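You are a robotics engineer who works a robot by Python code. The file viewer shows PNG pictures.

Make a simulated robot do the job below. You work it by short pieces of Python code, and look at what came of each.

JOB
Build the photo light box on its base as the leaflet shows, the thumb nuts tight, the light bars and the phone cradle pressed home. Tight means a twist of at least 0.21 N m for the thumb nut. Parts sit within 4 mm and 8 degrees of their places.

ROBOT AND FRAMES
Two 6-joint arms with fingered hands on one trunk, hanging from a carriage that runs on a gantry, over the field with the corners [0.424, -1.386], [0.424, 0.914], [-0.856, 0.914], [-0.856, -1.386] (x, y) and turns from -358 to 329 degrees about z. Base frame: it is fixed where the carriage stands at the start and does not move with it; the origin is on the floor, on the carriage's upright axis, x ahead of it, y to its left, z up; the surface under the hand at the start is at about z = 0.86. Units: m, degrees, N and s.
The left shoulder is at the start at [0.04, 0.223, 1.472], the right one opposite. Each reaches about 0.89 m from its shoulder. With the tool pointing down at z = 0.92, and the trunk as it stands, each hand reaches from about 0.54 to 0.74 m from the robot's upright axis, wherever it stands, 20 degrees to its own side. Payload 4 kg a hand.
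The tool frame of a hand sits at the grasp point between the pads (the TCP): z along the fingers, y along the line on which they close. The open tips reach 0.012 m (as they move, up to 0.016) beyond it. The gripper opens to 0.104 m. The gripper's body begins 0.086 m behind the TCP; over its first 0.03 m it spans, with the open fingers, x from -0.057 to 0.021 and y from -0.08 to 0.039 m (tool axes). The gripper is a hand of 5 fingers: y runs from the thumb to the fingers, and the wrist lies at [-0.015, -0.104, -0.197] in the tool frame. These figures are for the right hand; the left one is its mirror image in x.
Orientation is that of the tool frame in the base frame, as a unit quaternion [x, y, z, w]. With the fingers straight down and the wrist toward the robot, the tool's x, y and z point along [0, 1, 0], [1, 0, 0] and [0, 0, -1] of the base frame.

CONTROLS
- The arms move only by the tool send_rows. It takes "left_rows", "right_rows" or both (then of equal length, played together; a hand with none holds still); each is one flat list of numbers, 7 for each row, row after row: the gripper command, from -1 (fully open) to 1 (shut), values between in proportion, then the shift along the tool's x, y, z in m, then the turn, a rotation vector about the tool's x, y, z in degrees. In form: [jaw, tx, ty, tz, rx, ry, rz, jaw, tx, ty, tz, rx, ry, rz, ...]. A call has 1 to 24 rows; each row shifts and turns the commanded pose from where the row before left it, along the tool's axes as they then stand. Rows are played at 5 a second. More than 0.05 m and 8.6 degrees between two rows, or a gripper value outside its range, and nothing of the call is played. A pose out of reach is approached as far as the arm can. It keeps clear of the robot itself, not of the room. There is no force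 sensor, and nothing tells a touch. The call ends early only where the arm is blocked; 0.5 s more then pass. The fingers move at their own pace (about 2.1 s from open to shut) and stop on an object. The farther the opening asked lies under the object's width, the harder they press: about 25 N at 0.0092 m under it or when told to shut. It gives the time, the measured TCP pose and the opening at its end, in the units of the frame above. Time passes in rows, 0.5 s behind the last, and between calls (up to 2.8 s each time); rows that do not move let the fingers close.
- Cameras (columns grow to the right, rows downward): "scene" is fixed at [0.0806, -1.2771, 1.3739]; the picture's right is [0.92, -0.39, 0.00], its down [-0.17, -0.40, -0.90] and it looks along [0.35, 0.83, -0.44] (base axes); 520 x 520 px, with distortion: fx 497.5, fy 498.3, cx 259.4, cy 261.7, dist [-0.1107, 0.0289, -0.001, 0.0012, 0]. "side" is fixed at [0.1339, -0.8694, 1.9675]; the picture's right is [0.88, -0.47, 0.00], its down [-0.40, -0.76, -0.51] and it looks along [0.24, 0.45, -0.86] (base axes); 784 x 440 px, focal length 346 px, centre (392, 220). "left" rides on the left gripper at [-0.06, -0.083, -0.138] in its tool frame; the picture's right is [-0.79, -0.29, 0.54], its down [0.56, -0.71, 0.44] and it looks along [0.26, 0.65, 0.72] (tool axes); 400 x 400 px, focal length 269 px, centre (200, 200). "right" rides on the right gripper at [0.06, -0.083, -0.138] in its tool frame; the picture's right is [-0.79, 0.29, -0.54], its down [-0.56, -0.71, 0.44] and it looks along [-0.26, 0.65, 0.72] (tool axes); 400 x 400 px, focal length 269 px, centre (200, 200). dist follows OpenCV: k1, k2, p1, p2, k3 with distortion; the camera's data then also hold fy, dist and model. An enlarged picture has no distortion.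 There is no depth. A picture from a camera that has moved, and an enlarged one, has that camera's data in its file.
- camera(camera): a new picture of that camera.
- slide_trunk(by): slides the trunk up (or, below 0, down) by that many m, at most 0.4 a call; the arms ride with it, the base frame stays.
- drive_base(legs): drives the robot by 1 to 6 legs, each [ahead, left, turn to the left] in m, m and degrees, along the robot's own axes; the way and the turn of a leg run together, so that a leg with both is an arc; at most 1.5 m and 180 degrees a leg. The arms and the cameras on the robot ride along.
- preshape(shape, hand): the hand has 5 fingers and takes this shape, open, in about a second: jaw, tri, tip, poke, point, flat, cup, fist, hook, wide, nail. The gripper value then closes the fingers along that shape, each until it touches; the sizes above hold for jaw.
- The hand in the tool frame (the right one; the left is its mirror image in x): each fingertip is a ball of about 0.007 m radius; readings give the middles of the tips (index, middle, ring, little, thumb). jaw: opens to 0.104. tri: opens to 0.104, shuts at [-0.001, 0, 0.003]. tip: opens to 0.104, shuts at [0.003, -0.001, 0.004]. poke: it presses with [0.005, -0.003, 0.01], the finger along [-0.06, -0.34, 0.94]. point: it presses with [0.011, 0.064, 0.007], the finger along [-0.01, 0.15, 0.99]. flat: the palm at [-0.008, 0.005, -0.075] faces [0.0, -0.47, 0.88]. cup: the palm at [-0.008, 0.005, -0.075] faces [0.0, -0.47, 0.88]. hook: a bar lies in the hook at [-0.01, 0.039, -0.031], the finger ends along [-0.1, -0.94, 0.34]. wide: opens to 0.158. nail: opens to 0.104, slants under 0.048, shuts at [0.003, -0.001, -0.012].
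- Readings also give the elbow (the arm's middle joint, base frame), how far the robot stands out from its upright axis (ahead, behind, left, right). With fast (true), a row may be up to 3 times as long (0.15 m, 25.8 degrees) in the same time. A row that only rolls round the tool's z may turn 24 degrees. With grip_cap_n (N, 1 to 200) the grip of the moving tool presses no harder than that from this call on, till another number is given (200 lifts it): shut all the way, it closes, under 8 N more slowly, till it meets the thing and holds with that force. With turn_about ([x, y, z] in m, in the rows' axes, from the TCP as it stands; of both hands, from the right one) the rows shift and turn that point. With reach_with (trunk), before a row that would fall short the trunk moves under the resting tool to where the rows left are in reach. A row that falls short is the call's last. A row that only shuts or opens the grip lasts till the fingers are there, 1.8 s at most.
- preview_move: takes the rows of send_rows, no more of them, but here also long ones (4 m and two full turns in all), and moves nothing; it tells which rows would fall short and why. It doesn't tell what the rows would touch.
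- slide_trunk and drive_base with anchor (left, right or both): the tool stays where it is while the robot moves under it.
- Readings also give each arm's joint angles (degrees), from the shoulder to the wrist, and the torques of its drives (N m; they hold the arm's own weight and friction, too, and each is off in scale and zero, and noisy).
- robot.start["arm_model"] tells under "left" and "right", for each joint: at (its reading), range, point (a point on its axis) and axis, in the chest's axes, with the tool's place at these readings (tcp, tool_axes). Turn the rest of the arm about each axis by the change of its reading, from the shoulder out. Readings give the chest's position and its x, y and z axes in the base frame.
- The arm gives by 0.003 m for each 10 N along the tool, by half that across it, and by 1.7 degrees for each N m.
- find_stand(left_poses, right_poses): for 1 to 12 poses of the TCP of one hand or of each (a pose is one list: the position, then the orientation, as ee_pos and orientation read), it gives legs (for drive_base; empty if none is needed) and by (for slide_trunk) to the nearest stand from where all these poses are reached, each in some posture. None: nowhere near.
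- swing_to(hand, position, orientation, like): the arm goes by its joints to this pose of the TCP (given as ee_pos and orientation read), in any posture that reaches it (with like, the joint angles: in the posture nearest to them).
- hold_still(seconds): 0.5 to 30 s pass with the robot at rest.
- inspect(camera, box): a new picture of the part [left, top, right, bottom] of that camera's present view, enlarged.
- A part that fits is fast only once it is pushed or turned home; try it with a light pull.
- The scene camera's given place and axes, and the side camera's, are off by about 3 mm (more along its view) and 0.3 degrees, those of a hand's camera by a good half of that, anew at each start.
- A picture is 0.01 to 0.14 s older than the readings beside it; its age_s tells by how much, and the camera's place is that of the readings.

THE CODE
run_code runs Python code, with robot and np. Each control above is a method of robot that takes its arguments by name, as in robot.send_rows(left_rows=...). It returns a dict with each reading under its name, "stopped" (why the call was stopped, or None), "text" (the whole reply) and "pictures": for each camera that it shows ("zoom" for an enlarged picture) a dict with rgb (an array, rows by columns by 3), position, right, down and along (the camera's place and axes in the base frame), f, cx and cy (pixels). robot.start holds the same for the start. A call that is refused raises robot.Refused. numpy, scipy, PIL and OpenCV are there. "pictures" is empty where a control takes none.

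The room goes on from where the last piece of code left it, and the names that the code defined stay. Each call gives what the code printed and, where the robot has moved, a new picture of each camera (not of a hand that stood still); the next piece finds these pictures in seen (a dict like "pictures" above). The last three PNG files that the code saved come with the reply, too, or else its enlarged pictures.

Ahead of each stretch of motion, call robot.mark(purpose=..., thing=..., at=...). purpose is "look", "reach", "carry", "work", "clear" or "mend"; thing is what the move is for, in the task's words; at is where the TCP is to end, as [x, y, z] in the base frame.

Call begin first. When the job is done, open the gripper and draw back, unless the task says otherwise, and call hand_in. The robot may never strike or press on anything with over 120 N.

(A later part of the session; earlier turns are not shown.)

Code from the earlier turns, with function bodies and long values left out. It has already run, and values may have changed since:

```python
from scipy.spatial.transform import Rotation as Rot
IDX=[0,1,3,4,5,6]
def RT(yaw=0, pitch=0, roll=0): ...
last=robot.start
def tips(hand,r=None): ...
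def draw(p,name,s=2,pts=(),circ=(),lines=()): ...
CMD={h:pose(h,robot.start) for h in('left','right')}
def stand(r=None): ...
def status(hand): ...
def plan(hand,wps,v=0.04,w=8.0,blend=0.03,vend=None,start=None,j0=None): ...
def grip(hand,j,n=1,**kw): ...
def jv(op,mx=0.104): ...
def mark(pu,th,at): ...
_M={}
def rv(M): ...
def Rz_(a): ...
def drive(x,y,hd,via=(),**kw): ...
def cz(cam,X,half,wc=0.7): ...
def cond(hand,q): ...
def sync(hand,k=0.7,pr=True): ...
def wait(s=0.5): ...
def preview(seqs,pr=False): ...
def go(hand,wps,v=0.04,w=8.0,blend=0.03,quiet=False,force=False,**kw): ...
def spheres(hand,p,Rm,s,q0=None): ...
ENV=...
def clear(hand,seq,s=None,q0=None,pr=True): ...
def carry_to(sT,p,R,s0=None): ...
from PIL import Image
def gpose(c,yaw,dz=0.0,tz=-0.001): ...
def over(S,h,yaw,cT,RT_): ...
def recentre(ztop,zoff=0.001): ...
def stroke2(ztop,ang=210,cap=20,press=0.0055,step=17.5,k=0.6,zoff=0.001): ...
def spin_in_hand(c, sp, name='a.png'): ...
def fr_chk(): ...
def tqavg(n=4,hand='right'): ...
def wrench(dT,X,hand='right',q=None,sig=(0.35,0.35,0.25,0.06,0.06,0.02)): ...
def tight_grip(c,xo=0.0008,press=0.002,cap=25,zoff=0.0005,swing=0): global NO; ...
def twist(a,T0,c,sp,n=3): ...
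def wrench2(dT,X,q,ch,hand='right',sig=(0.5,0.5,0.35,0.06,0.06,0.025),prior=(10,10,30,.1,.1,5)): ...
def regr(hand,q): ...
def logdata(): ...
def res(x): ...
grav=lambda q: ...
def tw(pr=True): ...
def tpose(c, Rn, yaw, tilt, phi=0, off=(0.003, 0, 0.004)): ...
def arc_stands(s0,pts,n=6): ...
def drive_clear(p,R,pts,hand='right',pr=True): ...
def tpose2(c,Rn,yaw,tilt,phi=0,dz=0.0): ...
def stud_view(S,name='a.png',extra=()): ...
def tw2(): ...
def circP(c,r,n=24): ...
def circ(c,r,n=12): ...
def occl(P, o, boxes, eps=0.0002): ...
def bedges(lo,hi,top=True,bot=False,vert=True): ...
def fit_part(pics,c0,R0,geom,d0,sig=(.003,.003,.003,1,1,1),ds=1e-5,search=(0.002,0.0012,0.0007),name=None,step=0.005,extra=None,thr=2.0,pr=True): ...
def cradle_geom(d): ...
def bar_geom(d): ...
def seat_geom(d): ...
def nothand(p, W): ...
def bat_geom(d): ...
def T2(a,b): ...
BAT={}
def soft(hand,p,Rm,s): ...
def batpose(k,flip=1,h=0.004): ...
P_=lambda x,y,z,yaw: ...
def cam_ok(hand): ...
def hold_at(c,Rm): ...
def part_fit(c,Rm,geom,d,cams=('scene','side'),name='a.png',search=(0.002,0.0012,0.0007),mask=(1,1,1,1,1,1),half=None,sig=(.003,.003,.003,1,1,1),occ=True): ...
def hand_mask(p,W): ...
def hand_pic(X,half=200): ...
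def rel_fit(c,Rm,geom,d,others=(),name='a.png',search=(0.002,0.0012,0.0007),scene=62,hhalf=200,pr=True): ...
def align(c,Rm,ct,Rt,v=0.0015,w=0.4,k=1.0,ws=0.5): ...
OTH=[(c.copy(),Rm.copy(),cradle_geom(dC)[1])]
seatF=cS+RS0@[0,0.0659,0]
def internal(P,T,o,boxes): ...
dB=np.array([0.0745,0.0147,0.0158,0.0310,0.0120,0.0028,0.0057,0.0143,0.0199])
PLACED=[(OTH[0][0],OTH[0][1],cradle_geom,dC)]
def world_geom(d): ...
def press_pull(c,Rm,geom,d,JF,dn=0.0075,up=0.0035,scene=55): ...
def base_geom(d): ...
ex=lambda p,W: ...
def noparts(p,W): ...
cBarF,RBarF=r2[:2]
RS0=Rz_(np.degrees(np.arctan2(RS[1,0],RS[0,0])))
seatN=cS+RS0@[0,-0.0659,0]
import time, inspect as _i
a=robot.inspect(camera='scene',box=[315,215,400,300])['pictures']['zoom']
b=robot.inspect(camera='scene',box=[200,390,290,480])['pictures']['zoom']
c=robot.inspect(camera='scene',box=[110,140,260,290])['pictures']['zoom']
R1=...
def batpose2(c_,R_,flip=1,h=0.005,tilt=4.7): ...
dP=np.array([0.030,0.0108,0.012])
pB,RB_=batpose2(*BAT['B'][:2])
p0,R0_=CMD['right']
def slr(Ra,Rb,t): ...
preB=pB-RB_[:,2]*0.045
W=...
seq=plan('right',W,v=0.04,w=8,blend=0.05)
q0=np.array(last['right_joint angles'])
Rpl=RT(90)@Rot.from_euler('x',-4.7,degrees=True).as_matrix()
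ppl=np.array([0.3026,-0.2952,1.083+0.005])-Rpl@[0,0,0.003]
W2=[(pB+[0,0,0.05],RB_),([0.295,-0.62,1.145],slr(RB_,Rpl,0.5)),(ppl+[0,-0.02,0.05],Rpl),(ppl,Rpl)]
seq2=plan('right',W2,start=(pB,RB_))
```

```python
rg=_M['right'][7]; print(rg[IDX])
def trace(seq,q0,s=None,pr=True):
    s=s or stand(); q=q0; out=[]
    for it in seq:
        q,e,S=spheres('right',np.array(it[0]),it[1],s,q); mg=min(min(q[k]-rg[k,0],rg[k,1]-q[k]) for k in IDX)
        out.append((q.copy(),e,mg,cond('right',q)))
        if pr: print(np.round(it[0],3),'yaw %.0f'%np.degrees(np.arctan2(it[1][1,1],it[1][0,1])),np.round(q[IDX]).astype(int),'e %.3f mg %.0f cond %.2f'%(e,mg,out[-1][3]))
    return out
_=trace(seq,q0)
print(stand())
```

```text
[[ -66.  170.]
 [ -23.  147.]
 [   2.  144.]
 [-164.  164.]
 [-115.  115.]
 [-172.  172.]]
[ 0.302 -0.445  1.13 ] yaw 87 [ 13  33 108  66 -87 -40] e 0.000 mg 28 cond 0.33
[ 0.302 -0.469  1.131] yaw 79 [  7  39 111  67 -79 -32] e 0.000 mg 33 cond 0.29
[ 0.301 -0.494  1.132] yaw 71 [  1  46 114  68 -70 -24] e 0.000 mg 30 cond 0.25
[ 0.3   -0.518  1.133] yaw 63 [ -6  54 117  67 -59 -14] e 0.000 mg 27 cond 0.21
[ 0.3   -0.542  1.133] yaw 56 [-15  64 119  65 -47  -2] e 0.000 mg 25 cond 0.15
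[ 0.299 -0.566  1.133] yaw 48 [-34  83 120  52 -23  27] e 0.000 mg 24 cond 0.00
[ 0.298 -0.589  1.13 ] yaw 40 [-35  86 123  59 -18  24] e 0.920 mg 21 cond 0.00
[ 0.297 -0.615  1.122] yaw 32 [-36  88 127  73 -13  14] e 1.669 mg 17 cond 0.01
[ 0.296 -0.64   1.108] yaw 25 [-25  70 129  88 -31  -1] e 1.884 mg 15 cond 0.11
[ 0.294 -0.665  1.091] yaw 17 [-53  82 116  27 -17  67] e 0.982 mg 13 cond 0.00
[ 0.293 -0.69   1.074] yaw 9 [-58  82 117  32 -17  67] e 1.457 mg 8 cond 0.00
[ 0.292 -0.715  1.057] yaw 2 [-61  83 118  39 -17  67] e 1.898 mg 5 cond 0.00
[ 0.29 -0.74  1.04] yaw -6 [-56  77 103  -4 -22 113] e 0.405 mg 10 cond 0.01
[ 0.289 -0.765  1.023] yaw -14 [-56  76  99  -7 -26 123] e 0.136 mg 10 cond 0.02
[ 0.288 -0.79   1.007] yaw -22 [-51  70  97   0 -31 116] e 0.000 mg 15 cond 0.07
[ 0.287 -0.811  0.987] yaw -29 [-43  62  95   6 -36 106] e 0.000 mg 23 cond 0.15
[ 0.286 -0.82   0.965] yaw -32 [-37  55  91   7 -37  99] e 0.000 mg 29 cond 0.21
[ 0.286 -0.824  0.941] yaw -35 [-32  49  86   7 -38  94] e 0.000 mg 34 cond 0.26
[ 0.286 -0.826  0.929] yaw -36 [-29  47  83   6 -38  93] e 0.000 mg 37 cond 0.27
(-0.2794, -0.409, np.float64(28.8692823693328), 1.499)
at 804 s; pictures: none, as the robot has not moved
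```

```python
import itertools
def score(seq,q0):
    out=trace(seq,q0,pr=False); Q=np.array([o[0][IDX] for o in out])
    return min(o[3] for o in out),min(o[2] for o in out),max(o[1] for o in out),np.abs(np.diff(Q,axis=0)).max(),len(seq)
res=[]
t0=time.time()
for x1,t1,y2,z2,t2 in itertools.product((0.30,0.33),(0.0,0.1,0.2),(-0.74,-0.79),(0.99,1.03),(0.35,0.55,0.75)):
    W=[([x1,-0.60,1.125],slr(R0_,RB_,t1),jv(0.042)),([0.30,y2,z2],slr(R0_,RB_,t2),jv(0.042)),(preB,RB_,jv(0.042))]
    sq=plan('right',W,v=0.04,w=8,blend=0.06); res.append((score(sq,q0),(x1,t1,y2,z2,t2)))
res.sort(key=lambda r:-r[0][0])
for r in res[:14]: print(np.round(r[0],2),r[1])
print(time.time()-t0)
```

```text
[ 0.09 26.65  0.   25.9  21.  ] (0.33, 0.0, -0.74, 0.99, 0.35)
[ 0.08 26.65  0.   19.47 21.  ] (0.33, 0.0, -0.74, 0.99, 0.55)
[ 0.08 26.93  0.   25.88 21.  ] (0.3, 0.0, -0.74, 0.99, 0.35)
[ 0.08 28.3   0.   24.78 21.  ] (0.33, 0.2, -0.74, 0.99, 0.35)
[ 0.08 27.44  0.   24.78 21.  ] (0.33, 0.1, -0.74, 0.99, 0.35)
[ 0.08 27.17  0.   17.85 20.  ] (0.33, 0.1, -0.74, 0.99, 0.55)
[ 0.08 27.71  0.   24.51 21.  ] (0.3, 0.1, -0.74, 0.99, 0.35)
[ 0.05 27.16  0.   35.08 22.  ] (0.33, 0.1, -0.79, 0.99, 0.35)
[ 0.05 26.57  0.   35.08 22.  ] (0.33, 0.0, -0.79, 0.99, 0.35)
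[ 0.05 27.16  0.   35.08 22.  ] (0.33, 0.2, -0.79, 0.99, 0.35)
[ 0.05 27.17  0.   34.47 22.  ] (0.3, 0.1, -0.79, 0.99, 0.35)
[ 0.05 26.83  0.   34.47 22.  ] (0.3, 0.0, -0.79, 0.99, 0.35)
[ 0.05 26.04  0.   16.8  18.  ] (0.33, 0.2, -0.74, 0.99, 0.55)
[ 0.05 25.45  0.   26.25 21.  ] (0.33, 0.0, -0.74, 0.99, 0.75)
10.93815541267395
at 804 s; pictures: none, as the robot has not moved
```

```python
s0=stand()
def score(seq,q0,s=None):
    out=trace(seq,q0,s=s,pr=False); Q=np.array([o[0][IDX] for o in out])
    return min(o[3] for o in out),min(o[2] for o in out),max(o[1] for o in out),np.abs(np.diff(Q,axis=0)).max(),len(seq)
pA,RA_=batpose2(*BAT['A'][:2]); preA=pA-RA_[:,2]*0.045
pplN=ppl+[0,-0.132,0]
def route(pk,Rk,pp,t1=0.15,t2=0.7):
    pre=pk-Rk[:,2]*0.045
    return [(pp+[0,0,0.05],Rpl),([0.305,-0.59,1.13],slr(Rpl,Rk,t1)),([pre[0],-0.76,0.99],slr(Rpl,Rk,t2)),(pre,Rk),(pk,Rk)]
for dx,dy,dyaw,dz in [(0,0,0,0),(0,0,0,0.05),(0,0,0,0.10),(0,0,0,-0.05),(0,0,0,-0.1),(-0.05,0,0,0),(-0.08,0,0,0),(-0.05,0,-10,0),(0,0,-15,0),(0,0.05,-10,0),(0,0.05,0,0),(-0.04,0.04,0,0),(0,0,-25,0)]:
    s=(s0[0]+dx,s0[1]+dy,s0[2]+dyaw,s0[3]+dz); o=[]
    for pk,Rk in ((pB,RB_),(pA,RA_)):
        sq=plan('right',route(pk,Rk,ppl),start=(ppl,Rpl),v=0.04,w=8,blend=0.06); o.append(np.round(score(sq,q0,s),2))
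    print((dx,dy,dyaw,dz),*o)
```

```text
(0, 0, 0, 0) [   0.   -100.98    2.02   72.91   24.  ] [  0.   -29.97   0.6   39.2   19.  ]
(0, 0, 0, 0.05) [ 0.14 22.74  0.   12.3  24.  ] [ 0.12 17.25  0.   12.63 19.  ]
(0, 0, 0, 0.1) [ 0.08 25.74  0.   13.37 24.  ] [ 0.11 25.12  0.44 16.18 19.  ]
(0, 0, 0, -0.05) [   0.   -178.47    4.02  119.11   24.  ] [  0.   -70.43   2.45  45.84  19.  ]
(0, 0, 0, -0.1) [   0.   -136.95    3.3   160.9    24.  ] [  0.   -67.68   2.8   89.57  19.  ]
(-0.05, 0, 0, 0) [ 0.13 19.87  0.   13.53 24.  ] [ 0.11 18.78  0.   12.66 19.  ]
(-0.08, 0, 0, 0) [ 0.18 22.05  0.   11.19 24.  ] [ 0.11 21.72  0.   11.   19.  ]
(-0.05, 0, -10, 0) [ 0.27 16.56  0.    9.06 24.  ] [ 0.14 16.56  0.   10.16 19.  ]
(0, 0, -15, 0) [ 0.33  7.73  0.    8.76 24.  ] [ 0.17  7.74  0.    9.16 19.  ]
(0, 0.05, -10, 0) [ 0.21 12.44  0.    9.66 24.  ] [ 0.14 12.27  0.   10.6  19.  ]
(0, 0.05, 0, 0) [   0.   -107.01    2.14   65.43   24.  ] [  0.01 -39.1    0.8   45.84  19.  ]
(-0.04, 0.04, 0, 0) [  0.01 -52.78   1.06  19.77  24.  ] [ 0.09  7.87  0.   14.49 19.  ]
(0, 0, -25, 0) [ 0.26 -1.43  0.03  9.29 24.  ] [ 0.18 -1.43  0.03  9.38 19.  ]
at 804 s; pictures: none, as the robot has not moved
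```

```python
res=[]
SQ=[plan('right',route(pk,Rk,pp),start=(pp,Rpl),v=0.04,w=8,blend=0.06) for pk,Rk,pp in ((pB,RB_,ppl),(pA,RA_,ppl),(pA,RA_,pplN))]
t0=time.time()
for dx,dy,dyaw,dz in itertools.product((0,-0.03,-0.06),(0,-0.04,-0.08),(-10,-15,-20),(0,)):
    s=(s0[0]+dx,s0[1]+dy,s0[2]+dyaw,s0[3]+dz)
    o=np.array([score([(pp,Rpl)]+sq,q0,s) for sq,pp in zip(SQ,(ppl,ppl,pplN))])
    res.append((o[:,0].min(),o[:,1].min(),o[:,2].max(),(dx,dy,dyaw,dz),o[:,0]))
res.sort(key=lambda r:-min(r[0]/0.2,r[1]/14))
for r in res[:14]: print(np.round(r[:3],2),r[3],np.round(r[4],2))
print(time.time()-t0)
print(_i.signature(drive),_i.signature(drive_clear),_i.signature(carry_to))
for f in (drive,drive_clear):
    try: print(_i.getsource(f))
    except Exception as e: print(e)
```

```text
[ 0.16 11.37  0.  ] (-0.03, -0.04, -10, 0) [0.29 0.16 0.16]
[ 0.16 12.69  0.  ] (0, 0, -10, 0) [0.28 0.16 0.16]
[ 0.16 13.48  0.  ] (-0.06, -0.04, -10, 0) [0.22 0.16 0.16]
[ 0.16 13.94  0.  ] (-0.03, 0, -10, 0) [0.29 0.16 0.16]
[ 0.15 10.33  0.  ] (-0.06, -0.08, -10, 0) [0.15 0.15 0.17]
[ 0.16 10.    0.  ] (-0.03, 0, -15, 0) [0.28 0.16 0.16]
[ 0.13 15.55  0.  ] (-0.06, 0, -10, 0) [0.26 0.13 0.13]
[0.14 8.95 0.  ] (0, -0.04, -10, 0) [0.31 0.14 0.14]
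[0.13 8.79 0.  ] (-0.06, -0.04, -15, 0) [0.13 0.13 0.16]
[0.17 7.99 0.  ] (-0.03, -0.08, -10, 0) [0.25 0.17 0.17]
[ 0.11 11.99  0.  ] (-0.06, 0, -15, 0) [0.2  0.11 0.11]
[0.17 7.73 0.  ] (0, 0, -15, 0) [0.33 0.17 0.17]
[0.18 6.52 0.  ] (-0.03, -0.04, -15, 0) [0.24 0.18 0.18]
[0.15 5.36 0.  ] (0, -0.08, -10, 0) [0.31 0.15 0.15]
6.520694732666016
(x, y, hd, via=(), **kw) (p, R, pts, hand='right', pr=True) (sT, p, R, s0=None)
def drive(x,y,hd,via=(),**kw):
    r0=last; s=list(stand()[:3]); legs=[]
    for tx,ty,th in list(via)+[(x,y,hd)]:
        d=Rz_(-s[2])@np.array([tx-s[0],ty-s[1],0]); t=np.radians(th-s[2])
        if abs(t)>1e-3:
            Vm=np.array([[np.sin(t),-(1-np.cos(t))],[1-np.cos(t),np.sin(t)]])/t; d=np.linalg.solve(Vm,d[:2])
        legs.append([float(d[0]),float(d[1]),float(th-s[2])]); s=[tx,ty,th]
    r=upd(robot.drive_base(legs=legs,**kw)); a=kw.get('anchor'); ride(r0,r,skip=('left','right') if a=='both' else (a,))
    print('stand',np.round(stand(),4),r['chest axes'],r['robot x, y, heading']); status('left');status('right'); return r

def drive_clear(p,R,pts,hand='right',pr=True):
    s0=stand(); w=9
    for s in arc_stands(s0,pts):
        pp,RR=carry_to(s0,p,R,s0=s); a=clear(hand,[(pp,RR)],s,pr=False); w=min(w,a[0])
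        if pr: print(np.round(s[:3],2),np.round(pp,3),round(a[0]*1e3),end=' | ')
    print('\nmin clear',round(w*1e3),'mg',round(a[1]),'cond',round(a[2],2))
at 804 s; pictures: none, as the robot has not moved
```

```python
THING='first battery pack'
mark('reach',THING,pB)
drive(s0[0],s0[1],s0[2]-10)
p0,R0_=CMD['right']; q0=np.array(last['right_joint angles'])
W=[([0.297,-0.61,1.115],slr(R0_,RB_,0.15),jv(0.042)),([preB[0],-0.77,0.99],slr(R0_,RB_,0.68),jv(0.042)),(preB,RB_,jv(0.042),0.025)]
seq=plan('right',W,v=0.04,w=8,blend=0.06); print(len(seq),np.round(score(seq+[(pB,RB_)],q0),2))
a=clear('right',seq,q0=q0)
r=preview({'right':seq+[(pB,RB_,jv(0.042))]},pr=True)
if 'short' not in r['text'][:200] and a[0]>0.025:
    go('right',W,v=0.04,w=8,blend=0.06); wait(0.5); sync('right',0.8)
```

```text
stand [-0.2798 -0.4086 18.7665  1.499 ] [[0.9468, 0.3217, 0.0], [-0.3217, 0.9468, -0.0001], [-0.0001, 0.0001, 1.0]] [-0.2801, -0.4088, 18.7]
left pos [-0.2259  0.0237  0.9552] err mm [-1.2  4.   0. ] rot err [-0.14 -0.03 -0.57] open 0.0502 | stop None t 805.8
  q [-57.2, 34.4, 0.0, 116.6, -10.3, -25.0, 47.4] tq [-4.44, 4.04, -0.98, 6.76, -0.74, 0.34, -0.01] chest [-0.2798, -0.4086, 1.499]
right pos [ 0.2892 -0.5343  1.1299] err mm [ 0.2 -0.2 -0.1] rot err [ 0.09 -0.03  0.16] open 0.0379 | stop None t 805.8
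  q [15.3, 29.4, 0.0, 106.1, 64.9, -90.7, -44.1] tq [13.22, 7.05, 0.19, 6.35, -0.15, 0.42, 0.03] chest [-0.2798, -0.4086, 1.499]
16 [ 0.27 28.5   0.   11.32 17.  ]
  clear {} mg 28 cond 0.27 e 0.0 q [-10  35  80   8 -45  67]
every row is in reach
right fingertips at the last pose, as now bent (base frame): [[0.314, -0.826, 0.879], [0.304, -0.84, 0.877], [0.264, -0.843, 0.934], [0.253, -0.855, 0.938], [0.268, -0.804, 0.882]]
verify right rows 16 margin 28.5 err 0.0 min|q6| 38 max step 9 end q [-10.  35.   0.  80.   8. -45.  67.]
right pos [ 0.287  -0.8258  0.9278] err mm [ 0.6 -0.  -1.2] rot err [0.12 0.02 0.01] open 0.0427 | stop None t 809.4
  q [-9.6, 34.8, 0.0, 79.5, 7.7, -45.3, 67.1] tq [5.76, 11.35, 0.32, 5.99, -1.16, 0.34, 0.02] chest [-0.2797, -0.4086, 1.499]
sync right [[0.6, -0.2, -1.7], [-1.0, -0.2, -1.7], [1.0, 1.4, -0.2]] [ 0.03 -0.01  0.14]
at 810 s; pictures: scene, right, left, side
```

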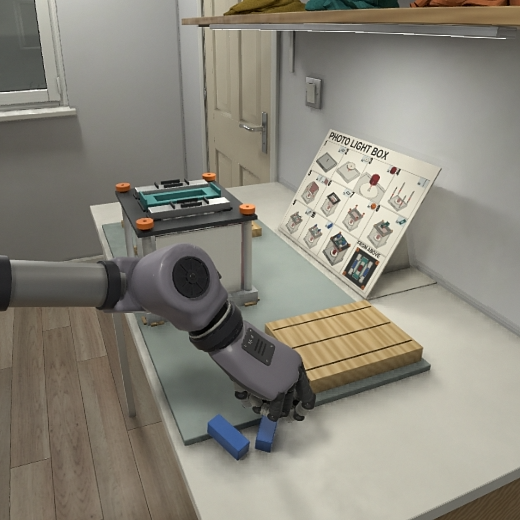

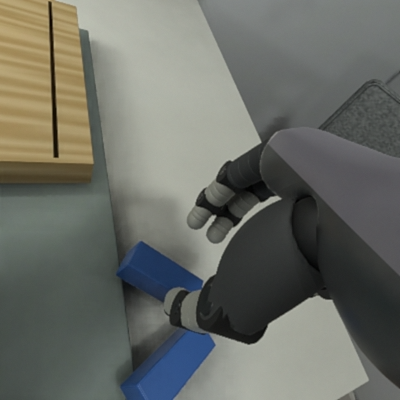

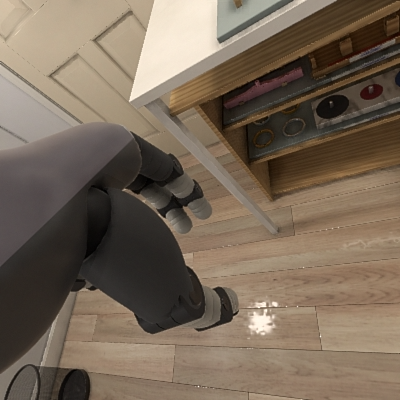

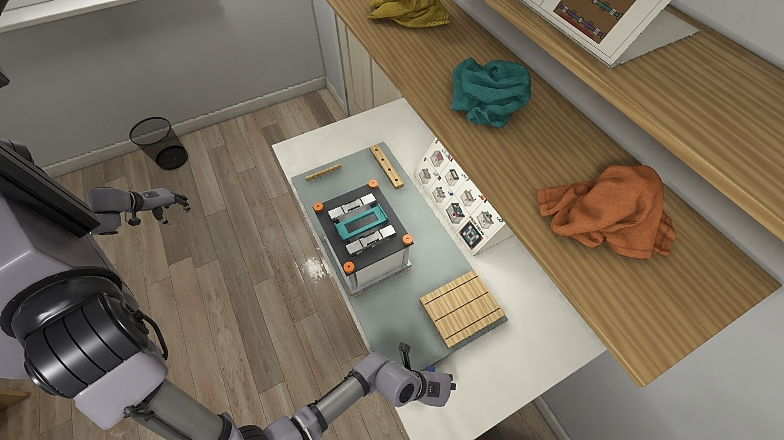

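```python
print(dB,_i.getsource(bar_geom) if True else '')
ps=cz('side',seatN,36,0.6); pc=cz('scene',seatN+[0,0,0.008],62,0.6)
cBarN,RBarN,_=fit_part([ps,pc],seatN,RS0,bar_geom,dB,extra=noparts,name='b.png')
ps=cz('side',seatF,36,0.6); pc=cz('scene',seatF+[0,0,0.008],62,0.6)
_=fit_part([ps,pc],seatF,RS0,bar_geom,dB,extra=noparts)
hp=hand_pic(BAT['B'][0],110)
c1,R1,_=fit_part([hp],BAT['B'][0],BAT['B'][1],bat_geom,dP,sig=(.003,.003,.001,.5,.5,1),name='a.png',step=0.003,search=(0.004,0.002,0.001),extra=lambda p,W:hand_mask(p,W) if False else np.ones(len(W),bool))
print(c1-BAT['B'][0])
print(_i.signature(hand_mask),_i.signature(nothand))
```

```text
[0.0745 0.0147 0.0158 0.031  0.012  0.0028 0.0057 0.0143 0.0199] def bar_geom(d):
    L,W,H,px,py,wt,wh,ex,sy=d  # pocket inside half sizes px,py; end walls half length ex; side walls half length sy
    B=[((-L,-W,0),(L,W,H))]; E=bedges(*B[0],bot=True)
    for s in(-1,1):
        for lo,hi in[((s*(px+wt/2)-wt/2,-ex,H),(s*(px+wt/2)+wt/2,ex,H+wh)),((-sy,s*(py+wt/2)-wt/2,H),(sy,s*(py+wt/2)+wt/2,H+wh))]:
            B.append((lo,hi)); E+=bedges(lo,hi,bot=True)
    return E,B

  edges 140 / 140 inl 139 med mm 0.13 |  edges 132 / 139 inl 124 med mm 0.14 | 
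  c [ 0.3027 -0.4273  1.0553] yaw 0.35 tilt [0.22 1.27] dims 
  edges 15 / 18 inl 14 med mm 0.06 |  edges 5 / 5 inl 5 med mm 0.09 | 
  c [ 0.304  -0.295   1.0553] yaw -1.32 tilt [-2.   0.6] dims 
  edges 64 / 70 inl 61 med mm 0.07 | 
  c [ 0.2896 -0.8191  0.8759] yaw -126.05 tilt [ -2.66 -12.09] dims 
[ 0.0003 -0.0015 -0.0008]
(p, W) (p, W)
at 810 s; pictures: b.png, a.png
```

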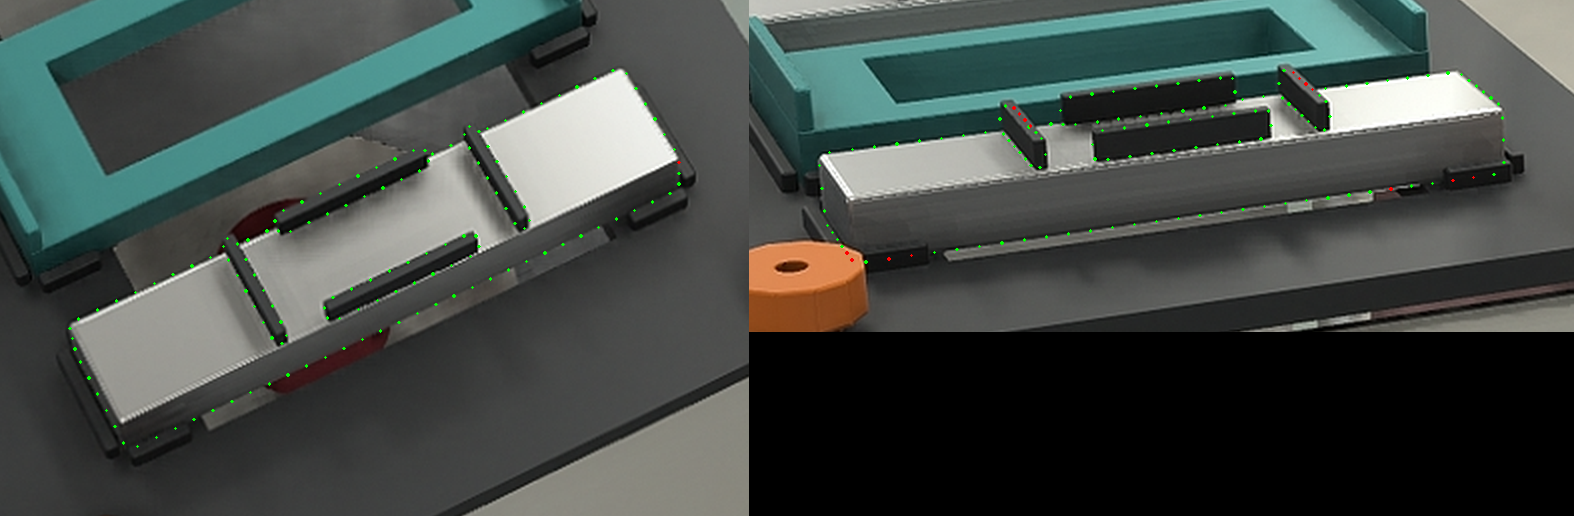

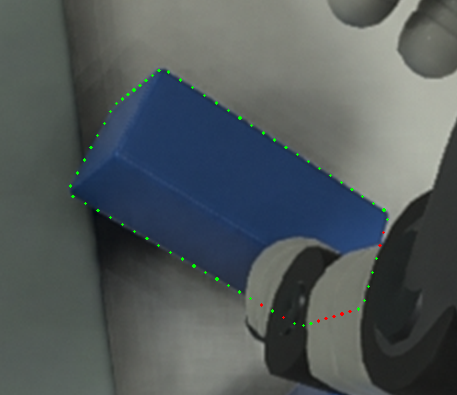

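```python
RBarN=Rz_(0.4); cBarN=np.array([0.3027,-0.4273,1.055])
print(len(OTH),len(PLACED),type(PLACED[0]),len(PLACED[0]))
OTH.append((cBarN,RBarN,bar_geom(dB)[1]))
cB=np.array([0.2895,-0.8187,0.8763]); RBp=slr(BAT['B'][1],R1,0.3)
pB,RB_=batpose2(cB,RBp); pB=pB+RB_[:,0]*0.001
mark('reach',THING,pB)
go('right',[(pB-RB_[:,2]*0.012,RB_,jv(0.038),0.02),(pB,RB_,jv(0.038),0.008)],quiet=True); wait(0.5); status('right'); tw()
T=tips('right'); print('tips in pack frame',np.round((T[[0,1,4]]-cB)@RBp*1e3,1))
p=cz('scene',cB,45,0.6); draw(p,'a.png',1,circ=[(t,0.007) for t in T[[0,1,4]]])
```

```text
2 2 <class 'tuple'> 4
right pos [ 0.2889 -0.8183  0.8845] err mm [-0.9  1.1  0.2] rot err [0.07 0.23 0.27] open 0.038 | stop None t 811.7
  q [-4.8, 29.6, 0.0, 68.5, 3.6, -37.7, 64.9] tq [6.51, 11.09, 0.2, 5.93, -1.03, 0.45, 0.02] chest [-0.2798, -0.4085, 1.499]
yaw -36 open 0.038 F [-0.5  0.1  0.5] twist 0.01 err [-0.9  1.1  0.2]
tips in pack frame [[ -9.8  25.4   5.6]
 [  8.8  25.    5.7]
 [ -1.2 -28.2   2.7]]
at 812 s; pictures: scene, right, side, a.png
```

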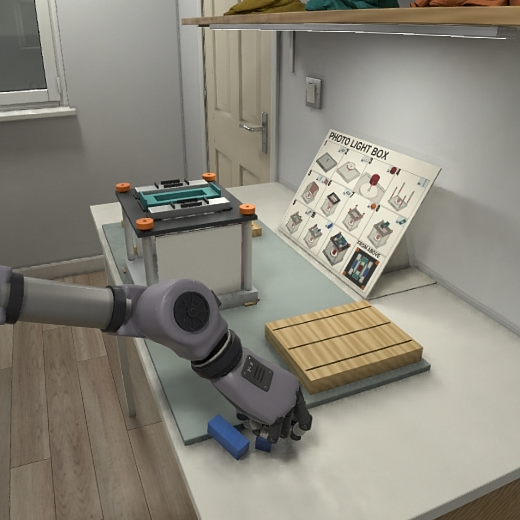

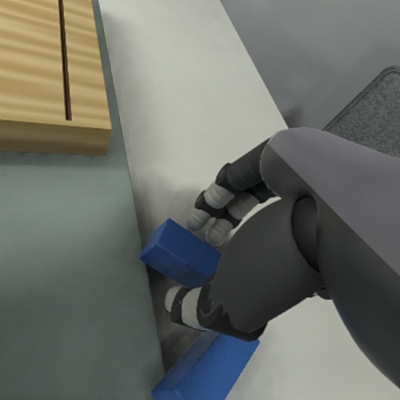

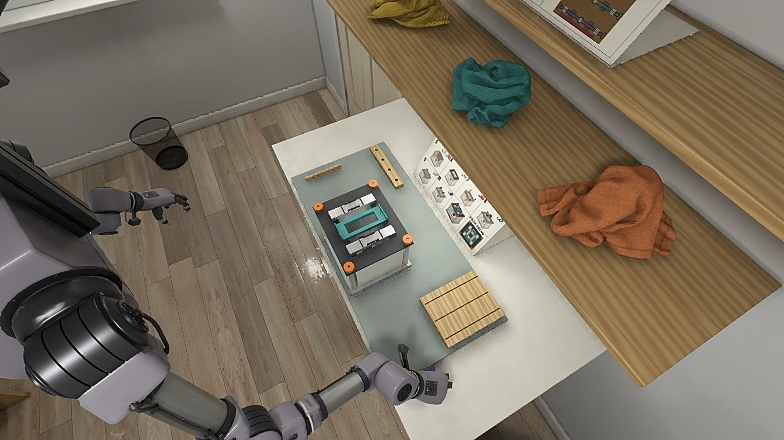

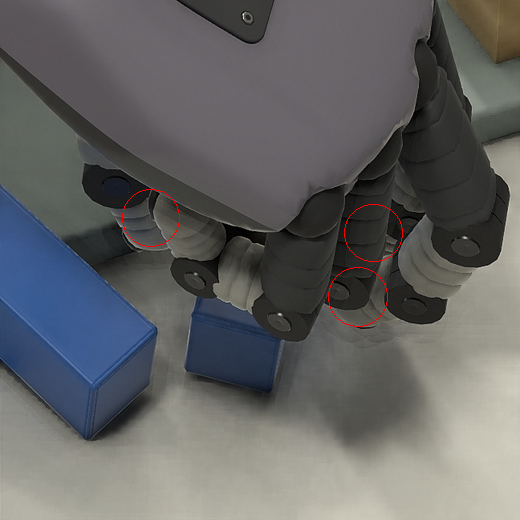

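```python
print(last['right_fingertips'])
JF=jv(0.010)
p_,R_=CMD['right']
go('right',[(p_+R_[:,1]*0.001,R_,jv(0.030))],quiet=True)
grip('right',JF,2,grip_cap_n=12); tw(); print(last['right_fingertips'])
T=tips('right'); print('tips in pack frame',np.round((T[[0,1,4]]-cB)@RBp*1e3,1))
hp=hand_pic(cB,110); 
c1,R1,_=fit_part([hp],cB,RBp,bat_geom,dP,sig=(.003,.003,.001,1,1,1),name='a.png',step=0.003,search=(0.003,0.0015,0.001),extra=hand_mask)
print(c1-cB,np.degrees(rv(R1@RBp.T)))
```

```text
[[0.0083, 0.0268, 0.0044], [-0.0103, 0.0263, 0.0043], [-0.0251, -0.0073, -0.0555], [-0.0417, -0.0105, -0.062], [-0.0001, -0.0269, 0.0032]]
right pos [ 0.2897 -0.8187  0.8843] err mm [-0.9  1.3  0. ] rot err [0.07 0.23 0.27] open 0.0183 | stop None t 814.0
  q [-4.6, 29.6, 0.0, 68.2, 3.7, -37.6, 64.7] tq [7.23, 11.16, 0.23, 5.99, -1.11, 0.51, 0.02] chest [-0.2798, -0.4085, 1.499]
yaw -36 open 0.0183 F [ 0.2 -0.1  0.4] twist 0.02 err [-0.9  1.3  0. ]
[[0.0063, 0.0146, 0.0047], [-0.0097, 0.0147, 0.0043], [-0.0268, -0.0062, -0.0618], [-0.0424, -0.0092, -0.0662], [0.0003, -0.0163, 0.0027]]
tips in pack frame [[ -7.8  14.2   4.3]
 [  8.2  14.3   4.7]
 [ -1.7 -16.8   3.9]]
  edges 40 / 42 inl 38 med mm 0.09 | 
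  c [ 0.2907 -0.8213  0.8751] yaw -128.21 tilt [ -3.45 -11.78] dims 
[ 0.0012 -0.0026 -0.0012] [ 0.3245 -2.4197 -2.3492]
at 814 s; pictures: scene, right, side, a.png
```

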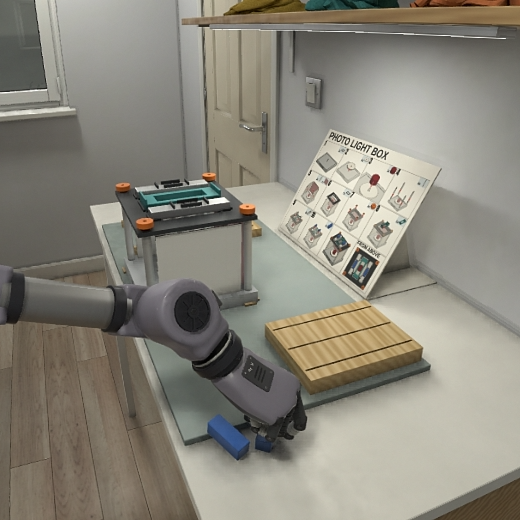

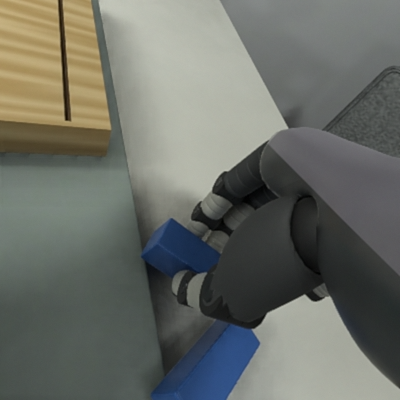

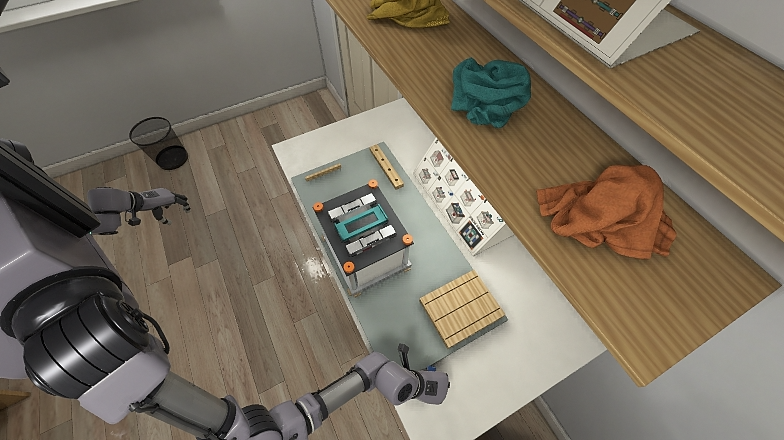

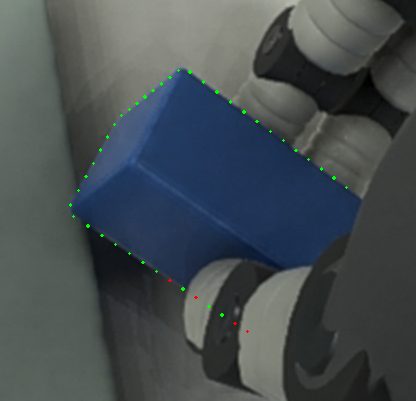

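```python
p_,R_=CMD['right']
cT=R_.T@(cB-p_); RT_=R_.T@RBp
mark('carry',THING,ppl)
go('right',[(p_+[0,0,0.012],R_,JF,0.006),(p_+[0,0.003,0.04],R_,JF,0.015)],quiet=True); wait(0.5); sync('right',0.8); tw(); print(last['right_fingertips'])
p_,R_=CMD['right']; c0=p_+R_@cT; Rm0=R_@RT_
hp=hand_pic(c0,110); pc=cz('scene',c0,45,0.6)
c1,R1,_=fit_part([hp],c0,Rm0,bat_geom,dP,sig=(.003,.003,.001,1,1,1),name='a.png',step=0.003,search=(0.003,0.0015,0.001),extra=hand_mask)
print('in tool',np.round(R_.T@(c1-p_)*1e3,1),np.round(cT*1e3,1),np.round(np.degrees(rv(R_.T@R1@RT_.T)),1))
draw(pc,'b.png',1.5)
```

```text
sync right [[-0.4, -0.3, 0.4], [-1.5, 0.6, 0.2], [0.3, 0.1, 0.6]] [0.05 0.15 0.33]
yaw -36 open 0.0182 F [ 0.5 -0.4  0.2] twist -0.04 err [ 0.  -0.4  0.1]
[[0.0063, 0.0146, 0.0047], [-0.0097, 0.0147, 0.0043], [-0.0277, -0.0057, -0.0649], [-0.0435, -0.0063, -0.0712], [0.0003, -0.0163, 0.0027]]
  edges 35 / 42 inl 34 med mm 0.11 | 
  c [ 0.2847 -0.8143  0.9263] yaw -128.35 tilt [ -0.93 -11.87] dims 
in tool [-0.8 -6.  -1.7] [-1.  -1.4  8. ] [-0.2  0.3  2.4]
at 816 s; pictures: scene, right, side, a.png, b.png
```

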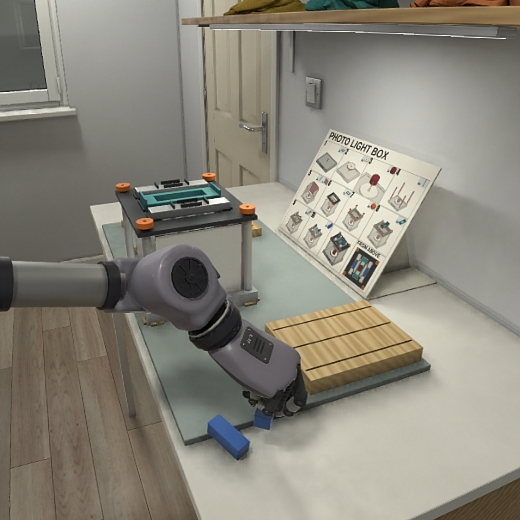

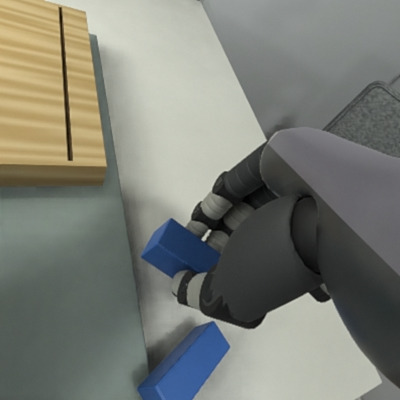

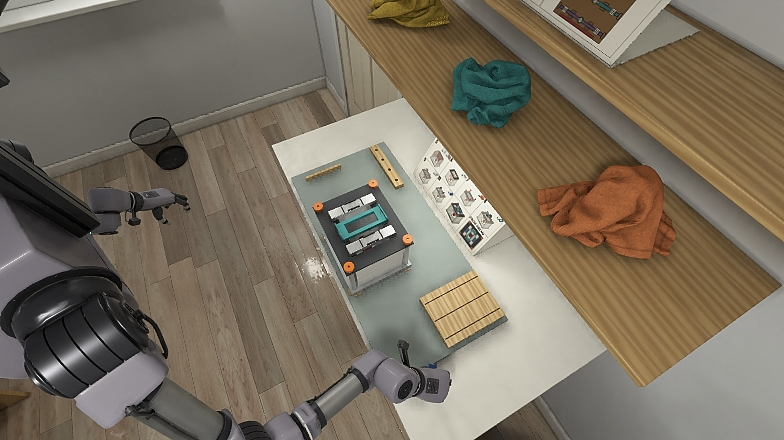

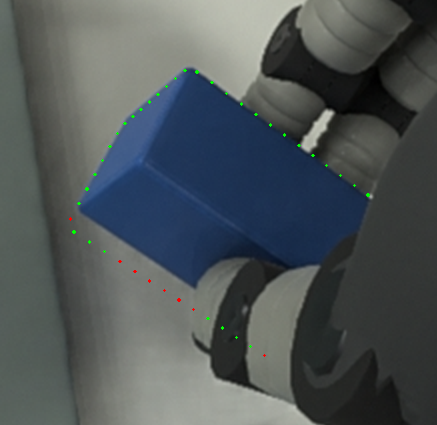

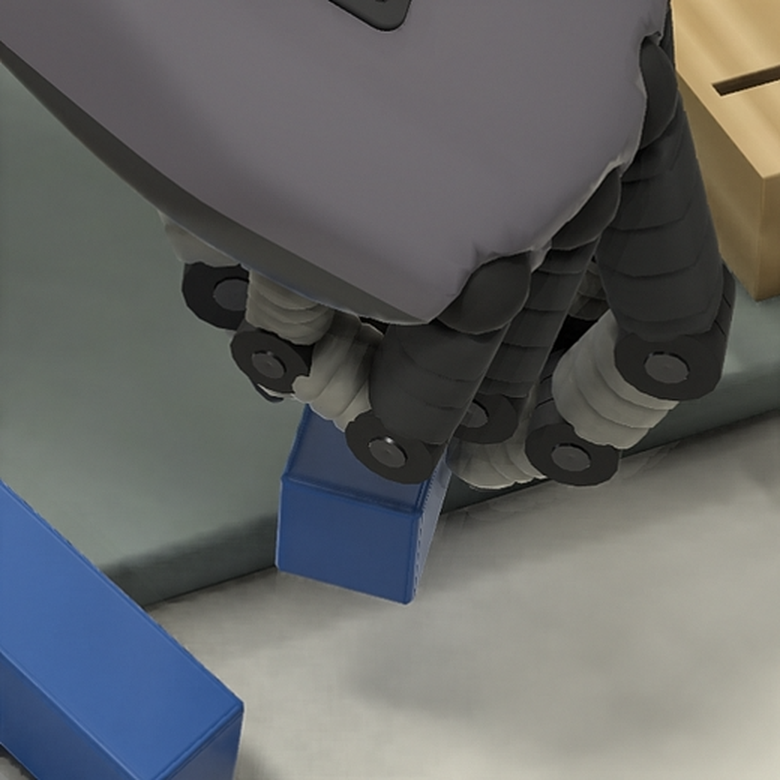

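```python
def blueimg(p):
    a=p['rgb'].astype(float); b=(a[...,2]-a[...,0])/(a.sum(-1)+30)
    q=dict(p); v=np.clip((b-0.03)/0.14,0,1)*200+20; q['rgb']=np.dstack([v,v,v]).astype(np.uint8); return q
def exh(p,W): return hand_mask(p,W) if np.linalg.norm(p['position']-CMD['right'][0])<0.3 else nothand(p,W)
c1,R1,_=fit_part([blueimg(hp),blueimg(pc)],c0,Rm0,bat_geom,dP,sig=(.003,.003,.003,1,1,1),name='a.png',step=0.002,search=(0.003,0.0015,0.001),extra=exh)
print('in tool',np.round(R_.T@(c1-p_)*1e3,1),np.round(cT*1e3,1),np.round(np.degrees(rv(R_.T@R1@RT_.T)),1))
c1,R1,_=fit_part([hp,pc],c1,R1,bat_geom,dP,sig=(.003,.003,.003,1,1,1),name='b.png',step=0.002,search=(0.001,0.0007),extra=exh)
print('in tool',np.round(R_.T@(c1-p_)*1e3,1),np.round(cT*1e3,1),np.round(np.degrees(rv(R_.T@R1@RT_.T)),1))
print('tips in pack',np.round((tips('right')[[0,1,4]]-c1)@R1*1e3,1))
```

```text
edges 58 / 64 inl 43 med mm 0.16 |  edges 43 / 49 inl 42 med mm 0.1 | 
  c [ 0.2886 -0.8174  0.9191] yaw -128.59 tilt [ -1.25 -11.05] dims 
in tool [-2.3 -0.8  5.2] [-1.  -1.4  8. ] [-1.  -0.2  2.6]
  edges 48 / 62 inl 45 med mm 0.08 |  edges 43 / 46 inl 42 med mm 0.16 | 
  c [ 0.2885 -0.8175  0.9193] yaw -127.91 tilt [ -1.28 -11.09] dims 
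in tool [-2.4 -0.9  5. ] [-1.  -1.4  8. ] [-1.  -0.1  1.9]
tips in pack [[ -8.9  15.4   1.5]
 [  7.1  16.    1.9]
 [ -1.9 -15.4   1.5]]
at 816 s; pictures: a.png, b.png
```

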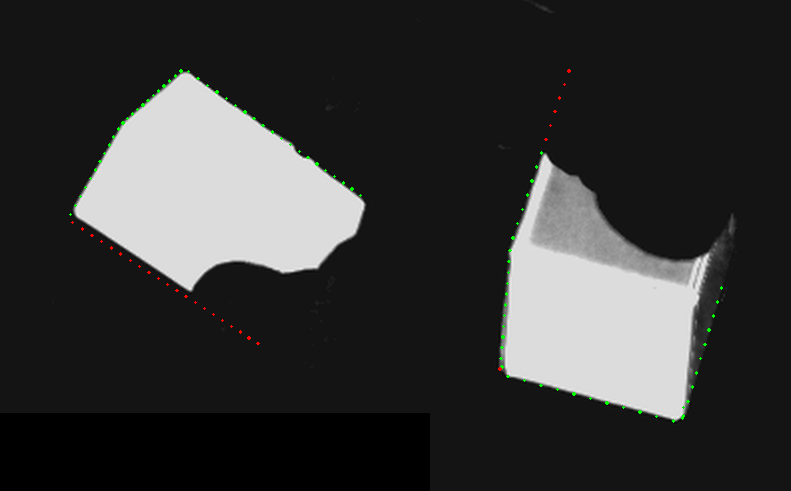

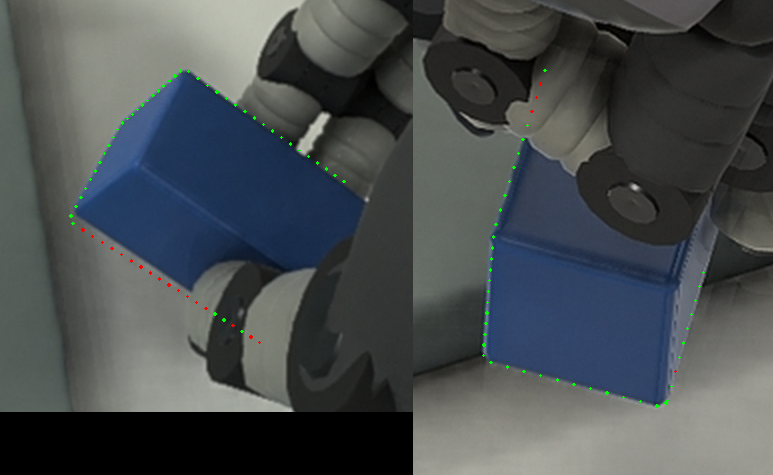

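```python
cT=np.array([-0.002,-0.001,0.0062]); RT_=R_.T@slr(Rm0,R1,0.8)
cPF=cBarF+[0,0,0.0158+0.012]; RPF=RBarF.copy()
ph,Rh=hold_at(cPF+[0,0,0.020],RPF); print(ph,np.round(Rh,3))
p0,R0_=CMD['right']; q0=np.array(last['right_joint angles'])
W=[([0.29,-0.765,1.0],slr(R0_,Rh,0.30),JF),([0.303,-0.59,1.135],slr(R0_,Rh,0.85),JF),([ph[0],ph[1]-0.01,1.133],Rh,JF,0.035),(ph,Rh,JF,0.012)]
seq=plan('right',W,v=0.035,w=7,blend=0.05); print(len(seq),np.round(score(seq,q0),2))
a=clear('right',seq,q0=q0)
print('pack low z over box',min((p+R@cT)[2] for p,R,j in seq if p[1]>-0.54 and p[1]<-0.32))
r=preview({'right':seq},pr=True)
if 'every row' in r['text'] and a[0]>0.015:
    mark('carry',THING,hold_at(cPF,RPF)[0])
    go('right',W,v=0.035,w=7,blend=0.05); wait(0.5); sync('right',0.8); tw(); print(last['right_fingertips'])
    p_,R_=CMD['right']; c0=p_+R_@cT; Rm0=R_@RT_
    draw(cz('scene',c0,45,0.6),'b.png',1.5); draw(hand_pic(c0,130),'a.png',1.5)
```

```text
[ 0.3006 -0.2946  1.1091] [[-1.    -0.018 -0.   ]
 [-0.018  0.998  0.068]
 [-0.001  0.068 -0.998]]
27 [ 0.26 12.69  0.    7.88 27.  ]
  clear {'box': (57, 'kn')} mg 13 cond 0.26 e 0.0 q [ 34 -10  80  29 -96 -60]
pack low z over box 1.12708257203407
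every row is in reach
right fingertips at the last pose, as now bent (base frame): [[0.295, -0.28, 1.106], [0.312, -0.279, 1.106], [0.33, -0.304, 1.173], [0.346, -0.306, 1.179], [0.303, -0.312, 1.104]]
verify right rows 27 margin 12.7 err 0.0 min|q6| 39 max step 8 end q [ 34. -10.   0.  80.  29. -96. -60.]
right pos [ 0.3022 -0.2953  1.1073] err mm [ 1.6 -0.7 -1.8] rot err [ 0.1  -0.2  -0.26] open 0.0173 | stop None t 822.4
  q [33.7, -10.2, 0.0, 80.4, 29.0, -96.0, -59.8] tq [18.42, -2.93, 0.19, 8.04, -0.01, 0.45, 0.0] chest [-0.2798, -0.4085, 1.499]
sync right [[1.6, -0.6, -1.6], [0.5, -0.8, -0.8], [0.8, -2.2, -1.0]] [ 0.12 -0.15 -0.22]
yaw 91 open 0.0173 F [-0.3 -0.1  0.8] twist 0.02 err [ 0.8  0.4 -0.7]
[[0.0063, 0.0146, 0.0047], [-0.0097, 0.0147, 0.0043], [-0.0277, -0.0057, -0.0649], [-0.0435, -0.0063, -0.0712], [0.0003, -0.0163, 0.0027]]
at 823 s; pictures: scene, right, side, b.png, a.png
```

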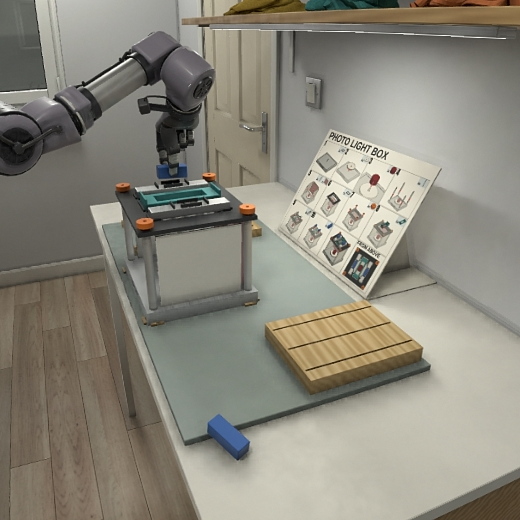

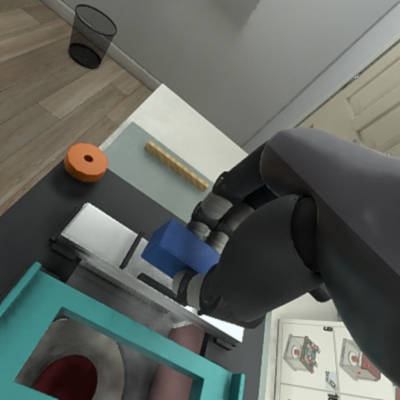

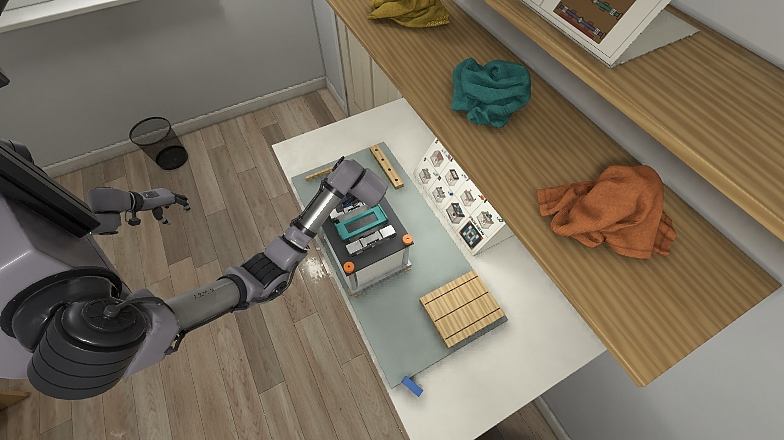

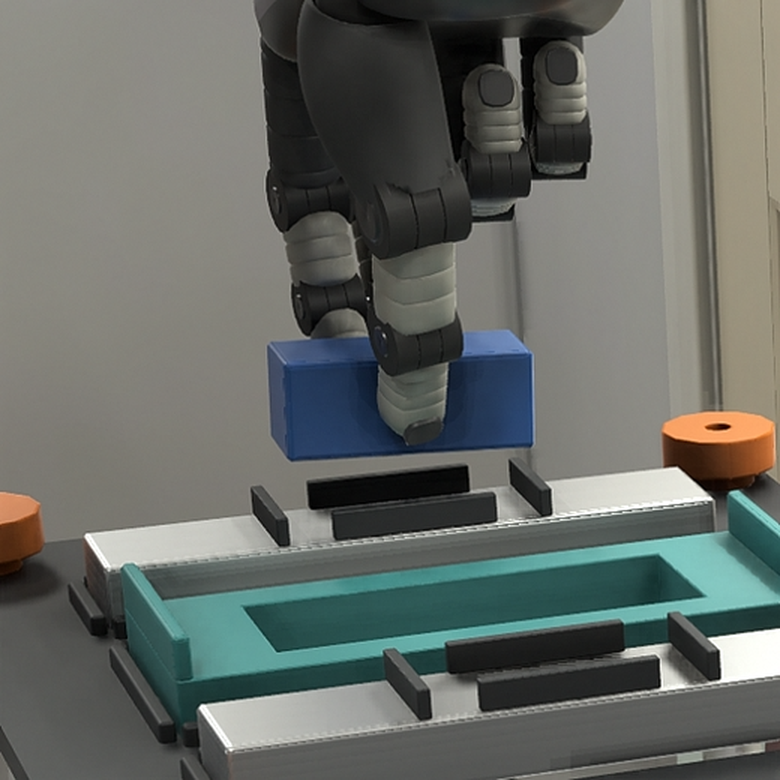

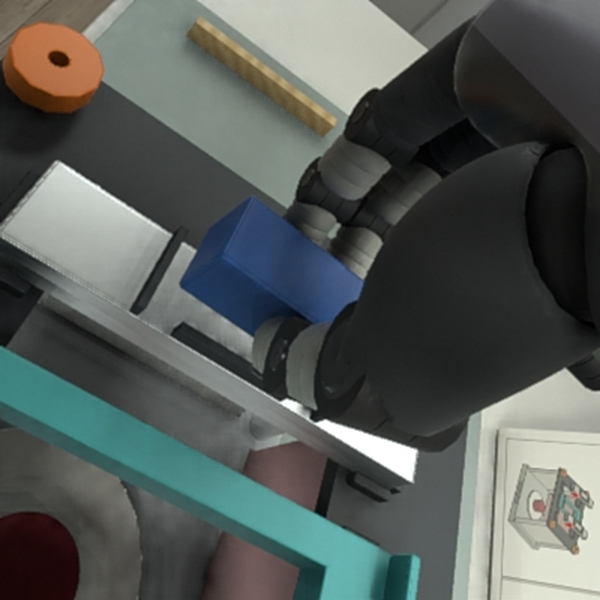

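```python
pc=cz('scene',c0,36,0.6); hp=hand_pic(c0,200)
def bar_reg(hp,cb,Rb,pr=True):
    # register hand camera on bar + cradle: returns correction (world) of apparent -> true
    ex=lambda p,W:hand_mask(p,W)&~occl((W-c0)@Rm0,Rm0.T@(p['position']-c0),[(-dP-0.001,dP+0.001)],eps=-0.0003)
    return fit_part([hp],cb,Rb,bar_geom,dB,sig=(.003,.003,.003,.3,.3,.5),step=0.003,extra=ex,name='c.png',pr=pr)
cb1,Rb1,_=bar_reg(hp,cBarF,RBarF); print('bar apparent offset',np.round((cb1-cBarF)*1e3,1))
c1,R1,d1=rel_fit(c0,Rm0,bat_geom,dP,others=OTH,scene=40,hhalf=200)[:3] if True else None
```

```text
edges 114 / 115 inl 109 med mm 0.08 | 
  c [ 0.3023 -0.2967  1.0586] yaw -0.53 tilt [-0.64  2.05] dims 
bar apparent offset [-0.4 -1.6  3.6]
  edges 267 / 808 inl 249 med mm 0.09 | 
  c [ 0.3021 -0.3616  1.0563] yaw 0.02 tilt [-0.01  0.24] dims 
  edges 44 / 46 inl 34 med mm 0.11 |  edges 31 / 31 inl 29 med mm 0.16 | 
  c [ 0.3047 -0.2959  1.1009] yaw -4.35 tilt [1.96 1.86] dims 
Traceback (most recent call last):
  File "code314", line 8, in <module>
    c1,R1,d1=rel_fit(c0,Rm0,bat_geom,dP,others=OTH,scene=40,hhalf=200)[:3] if True else None
    ^^^^^^^^
ValueError: not enough values to unpack (expected 3, got 2)
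at 823 s; pictures: c.png, b.png, a.png
```

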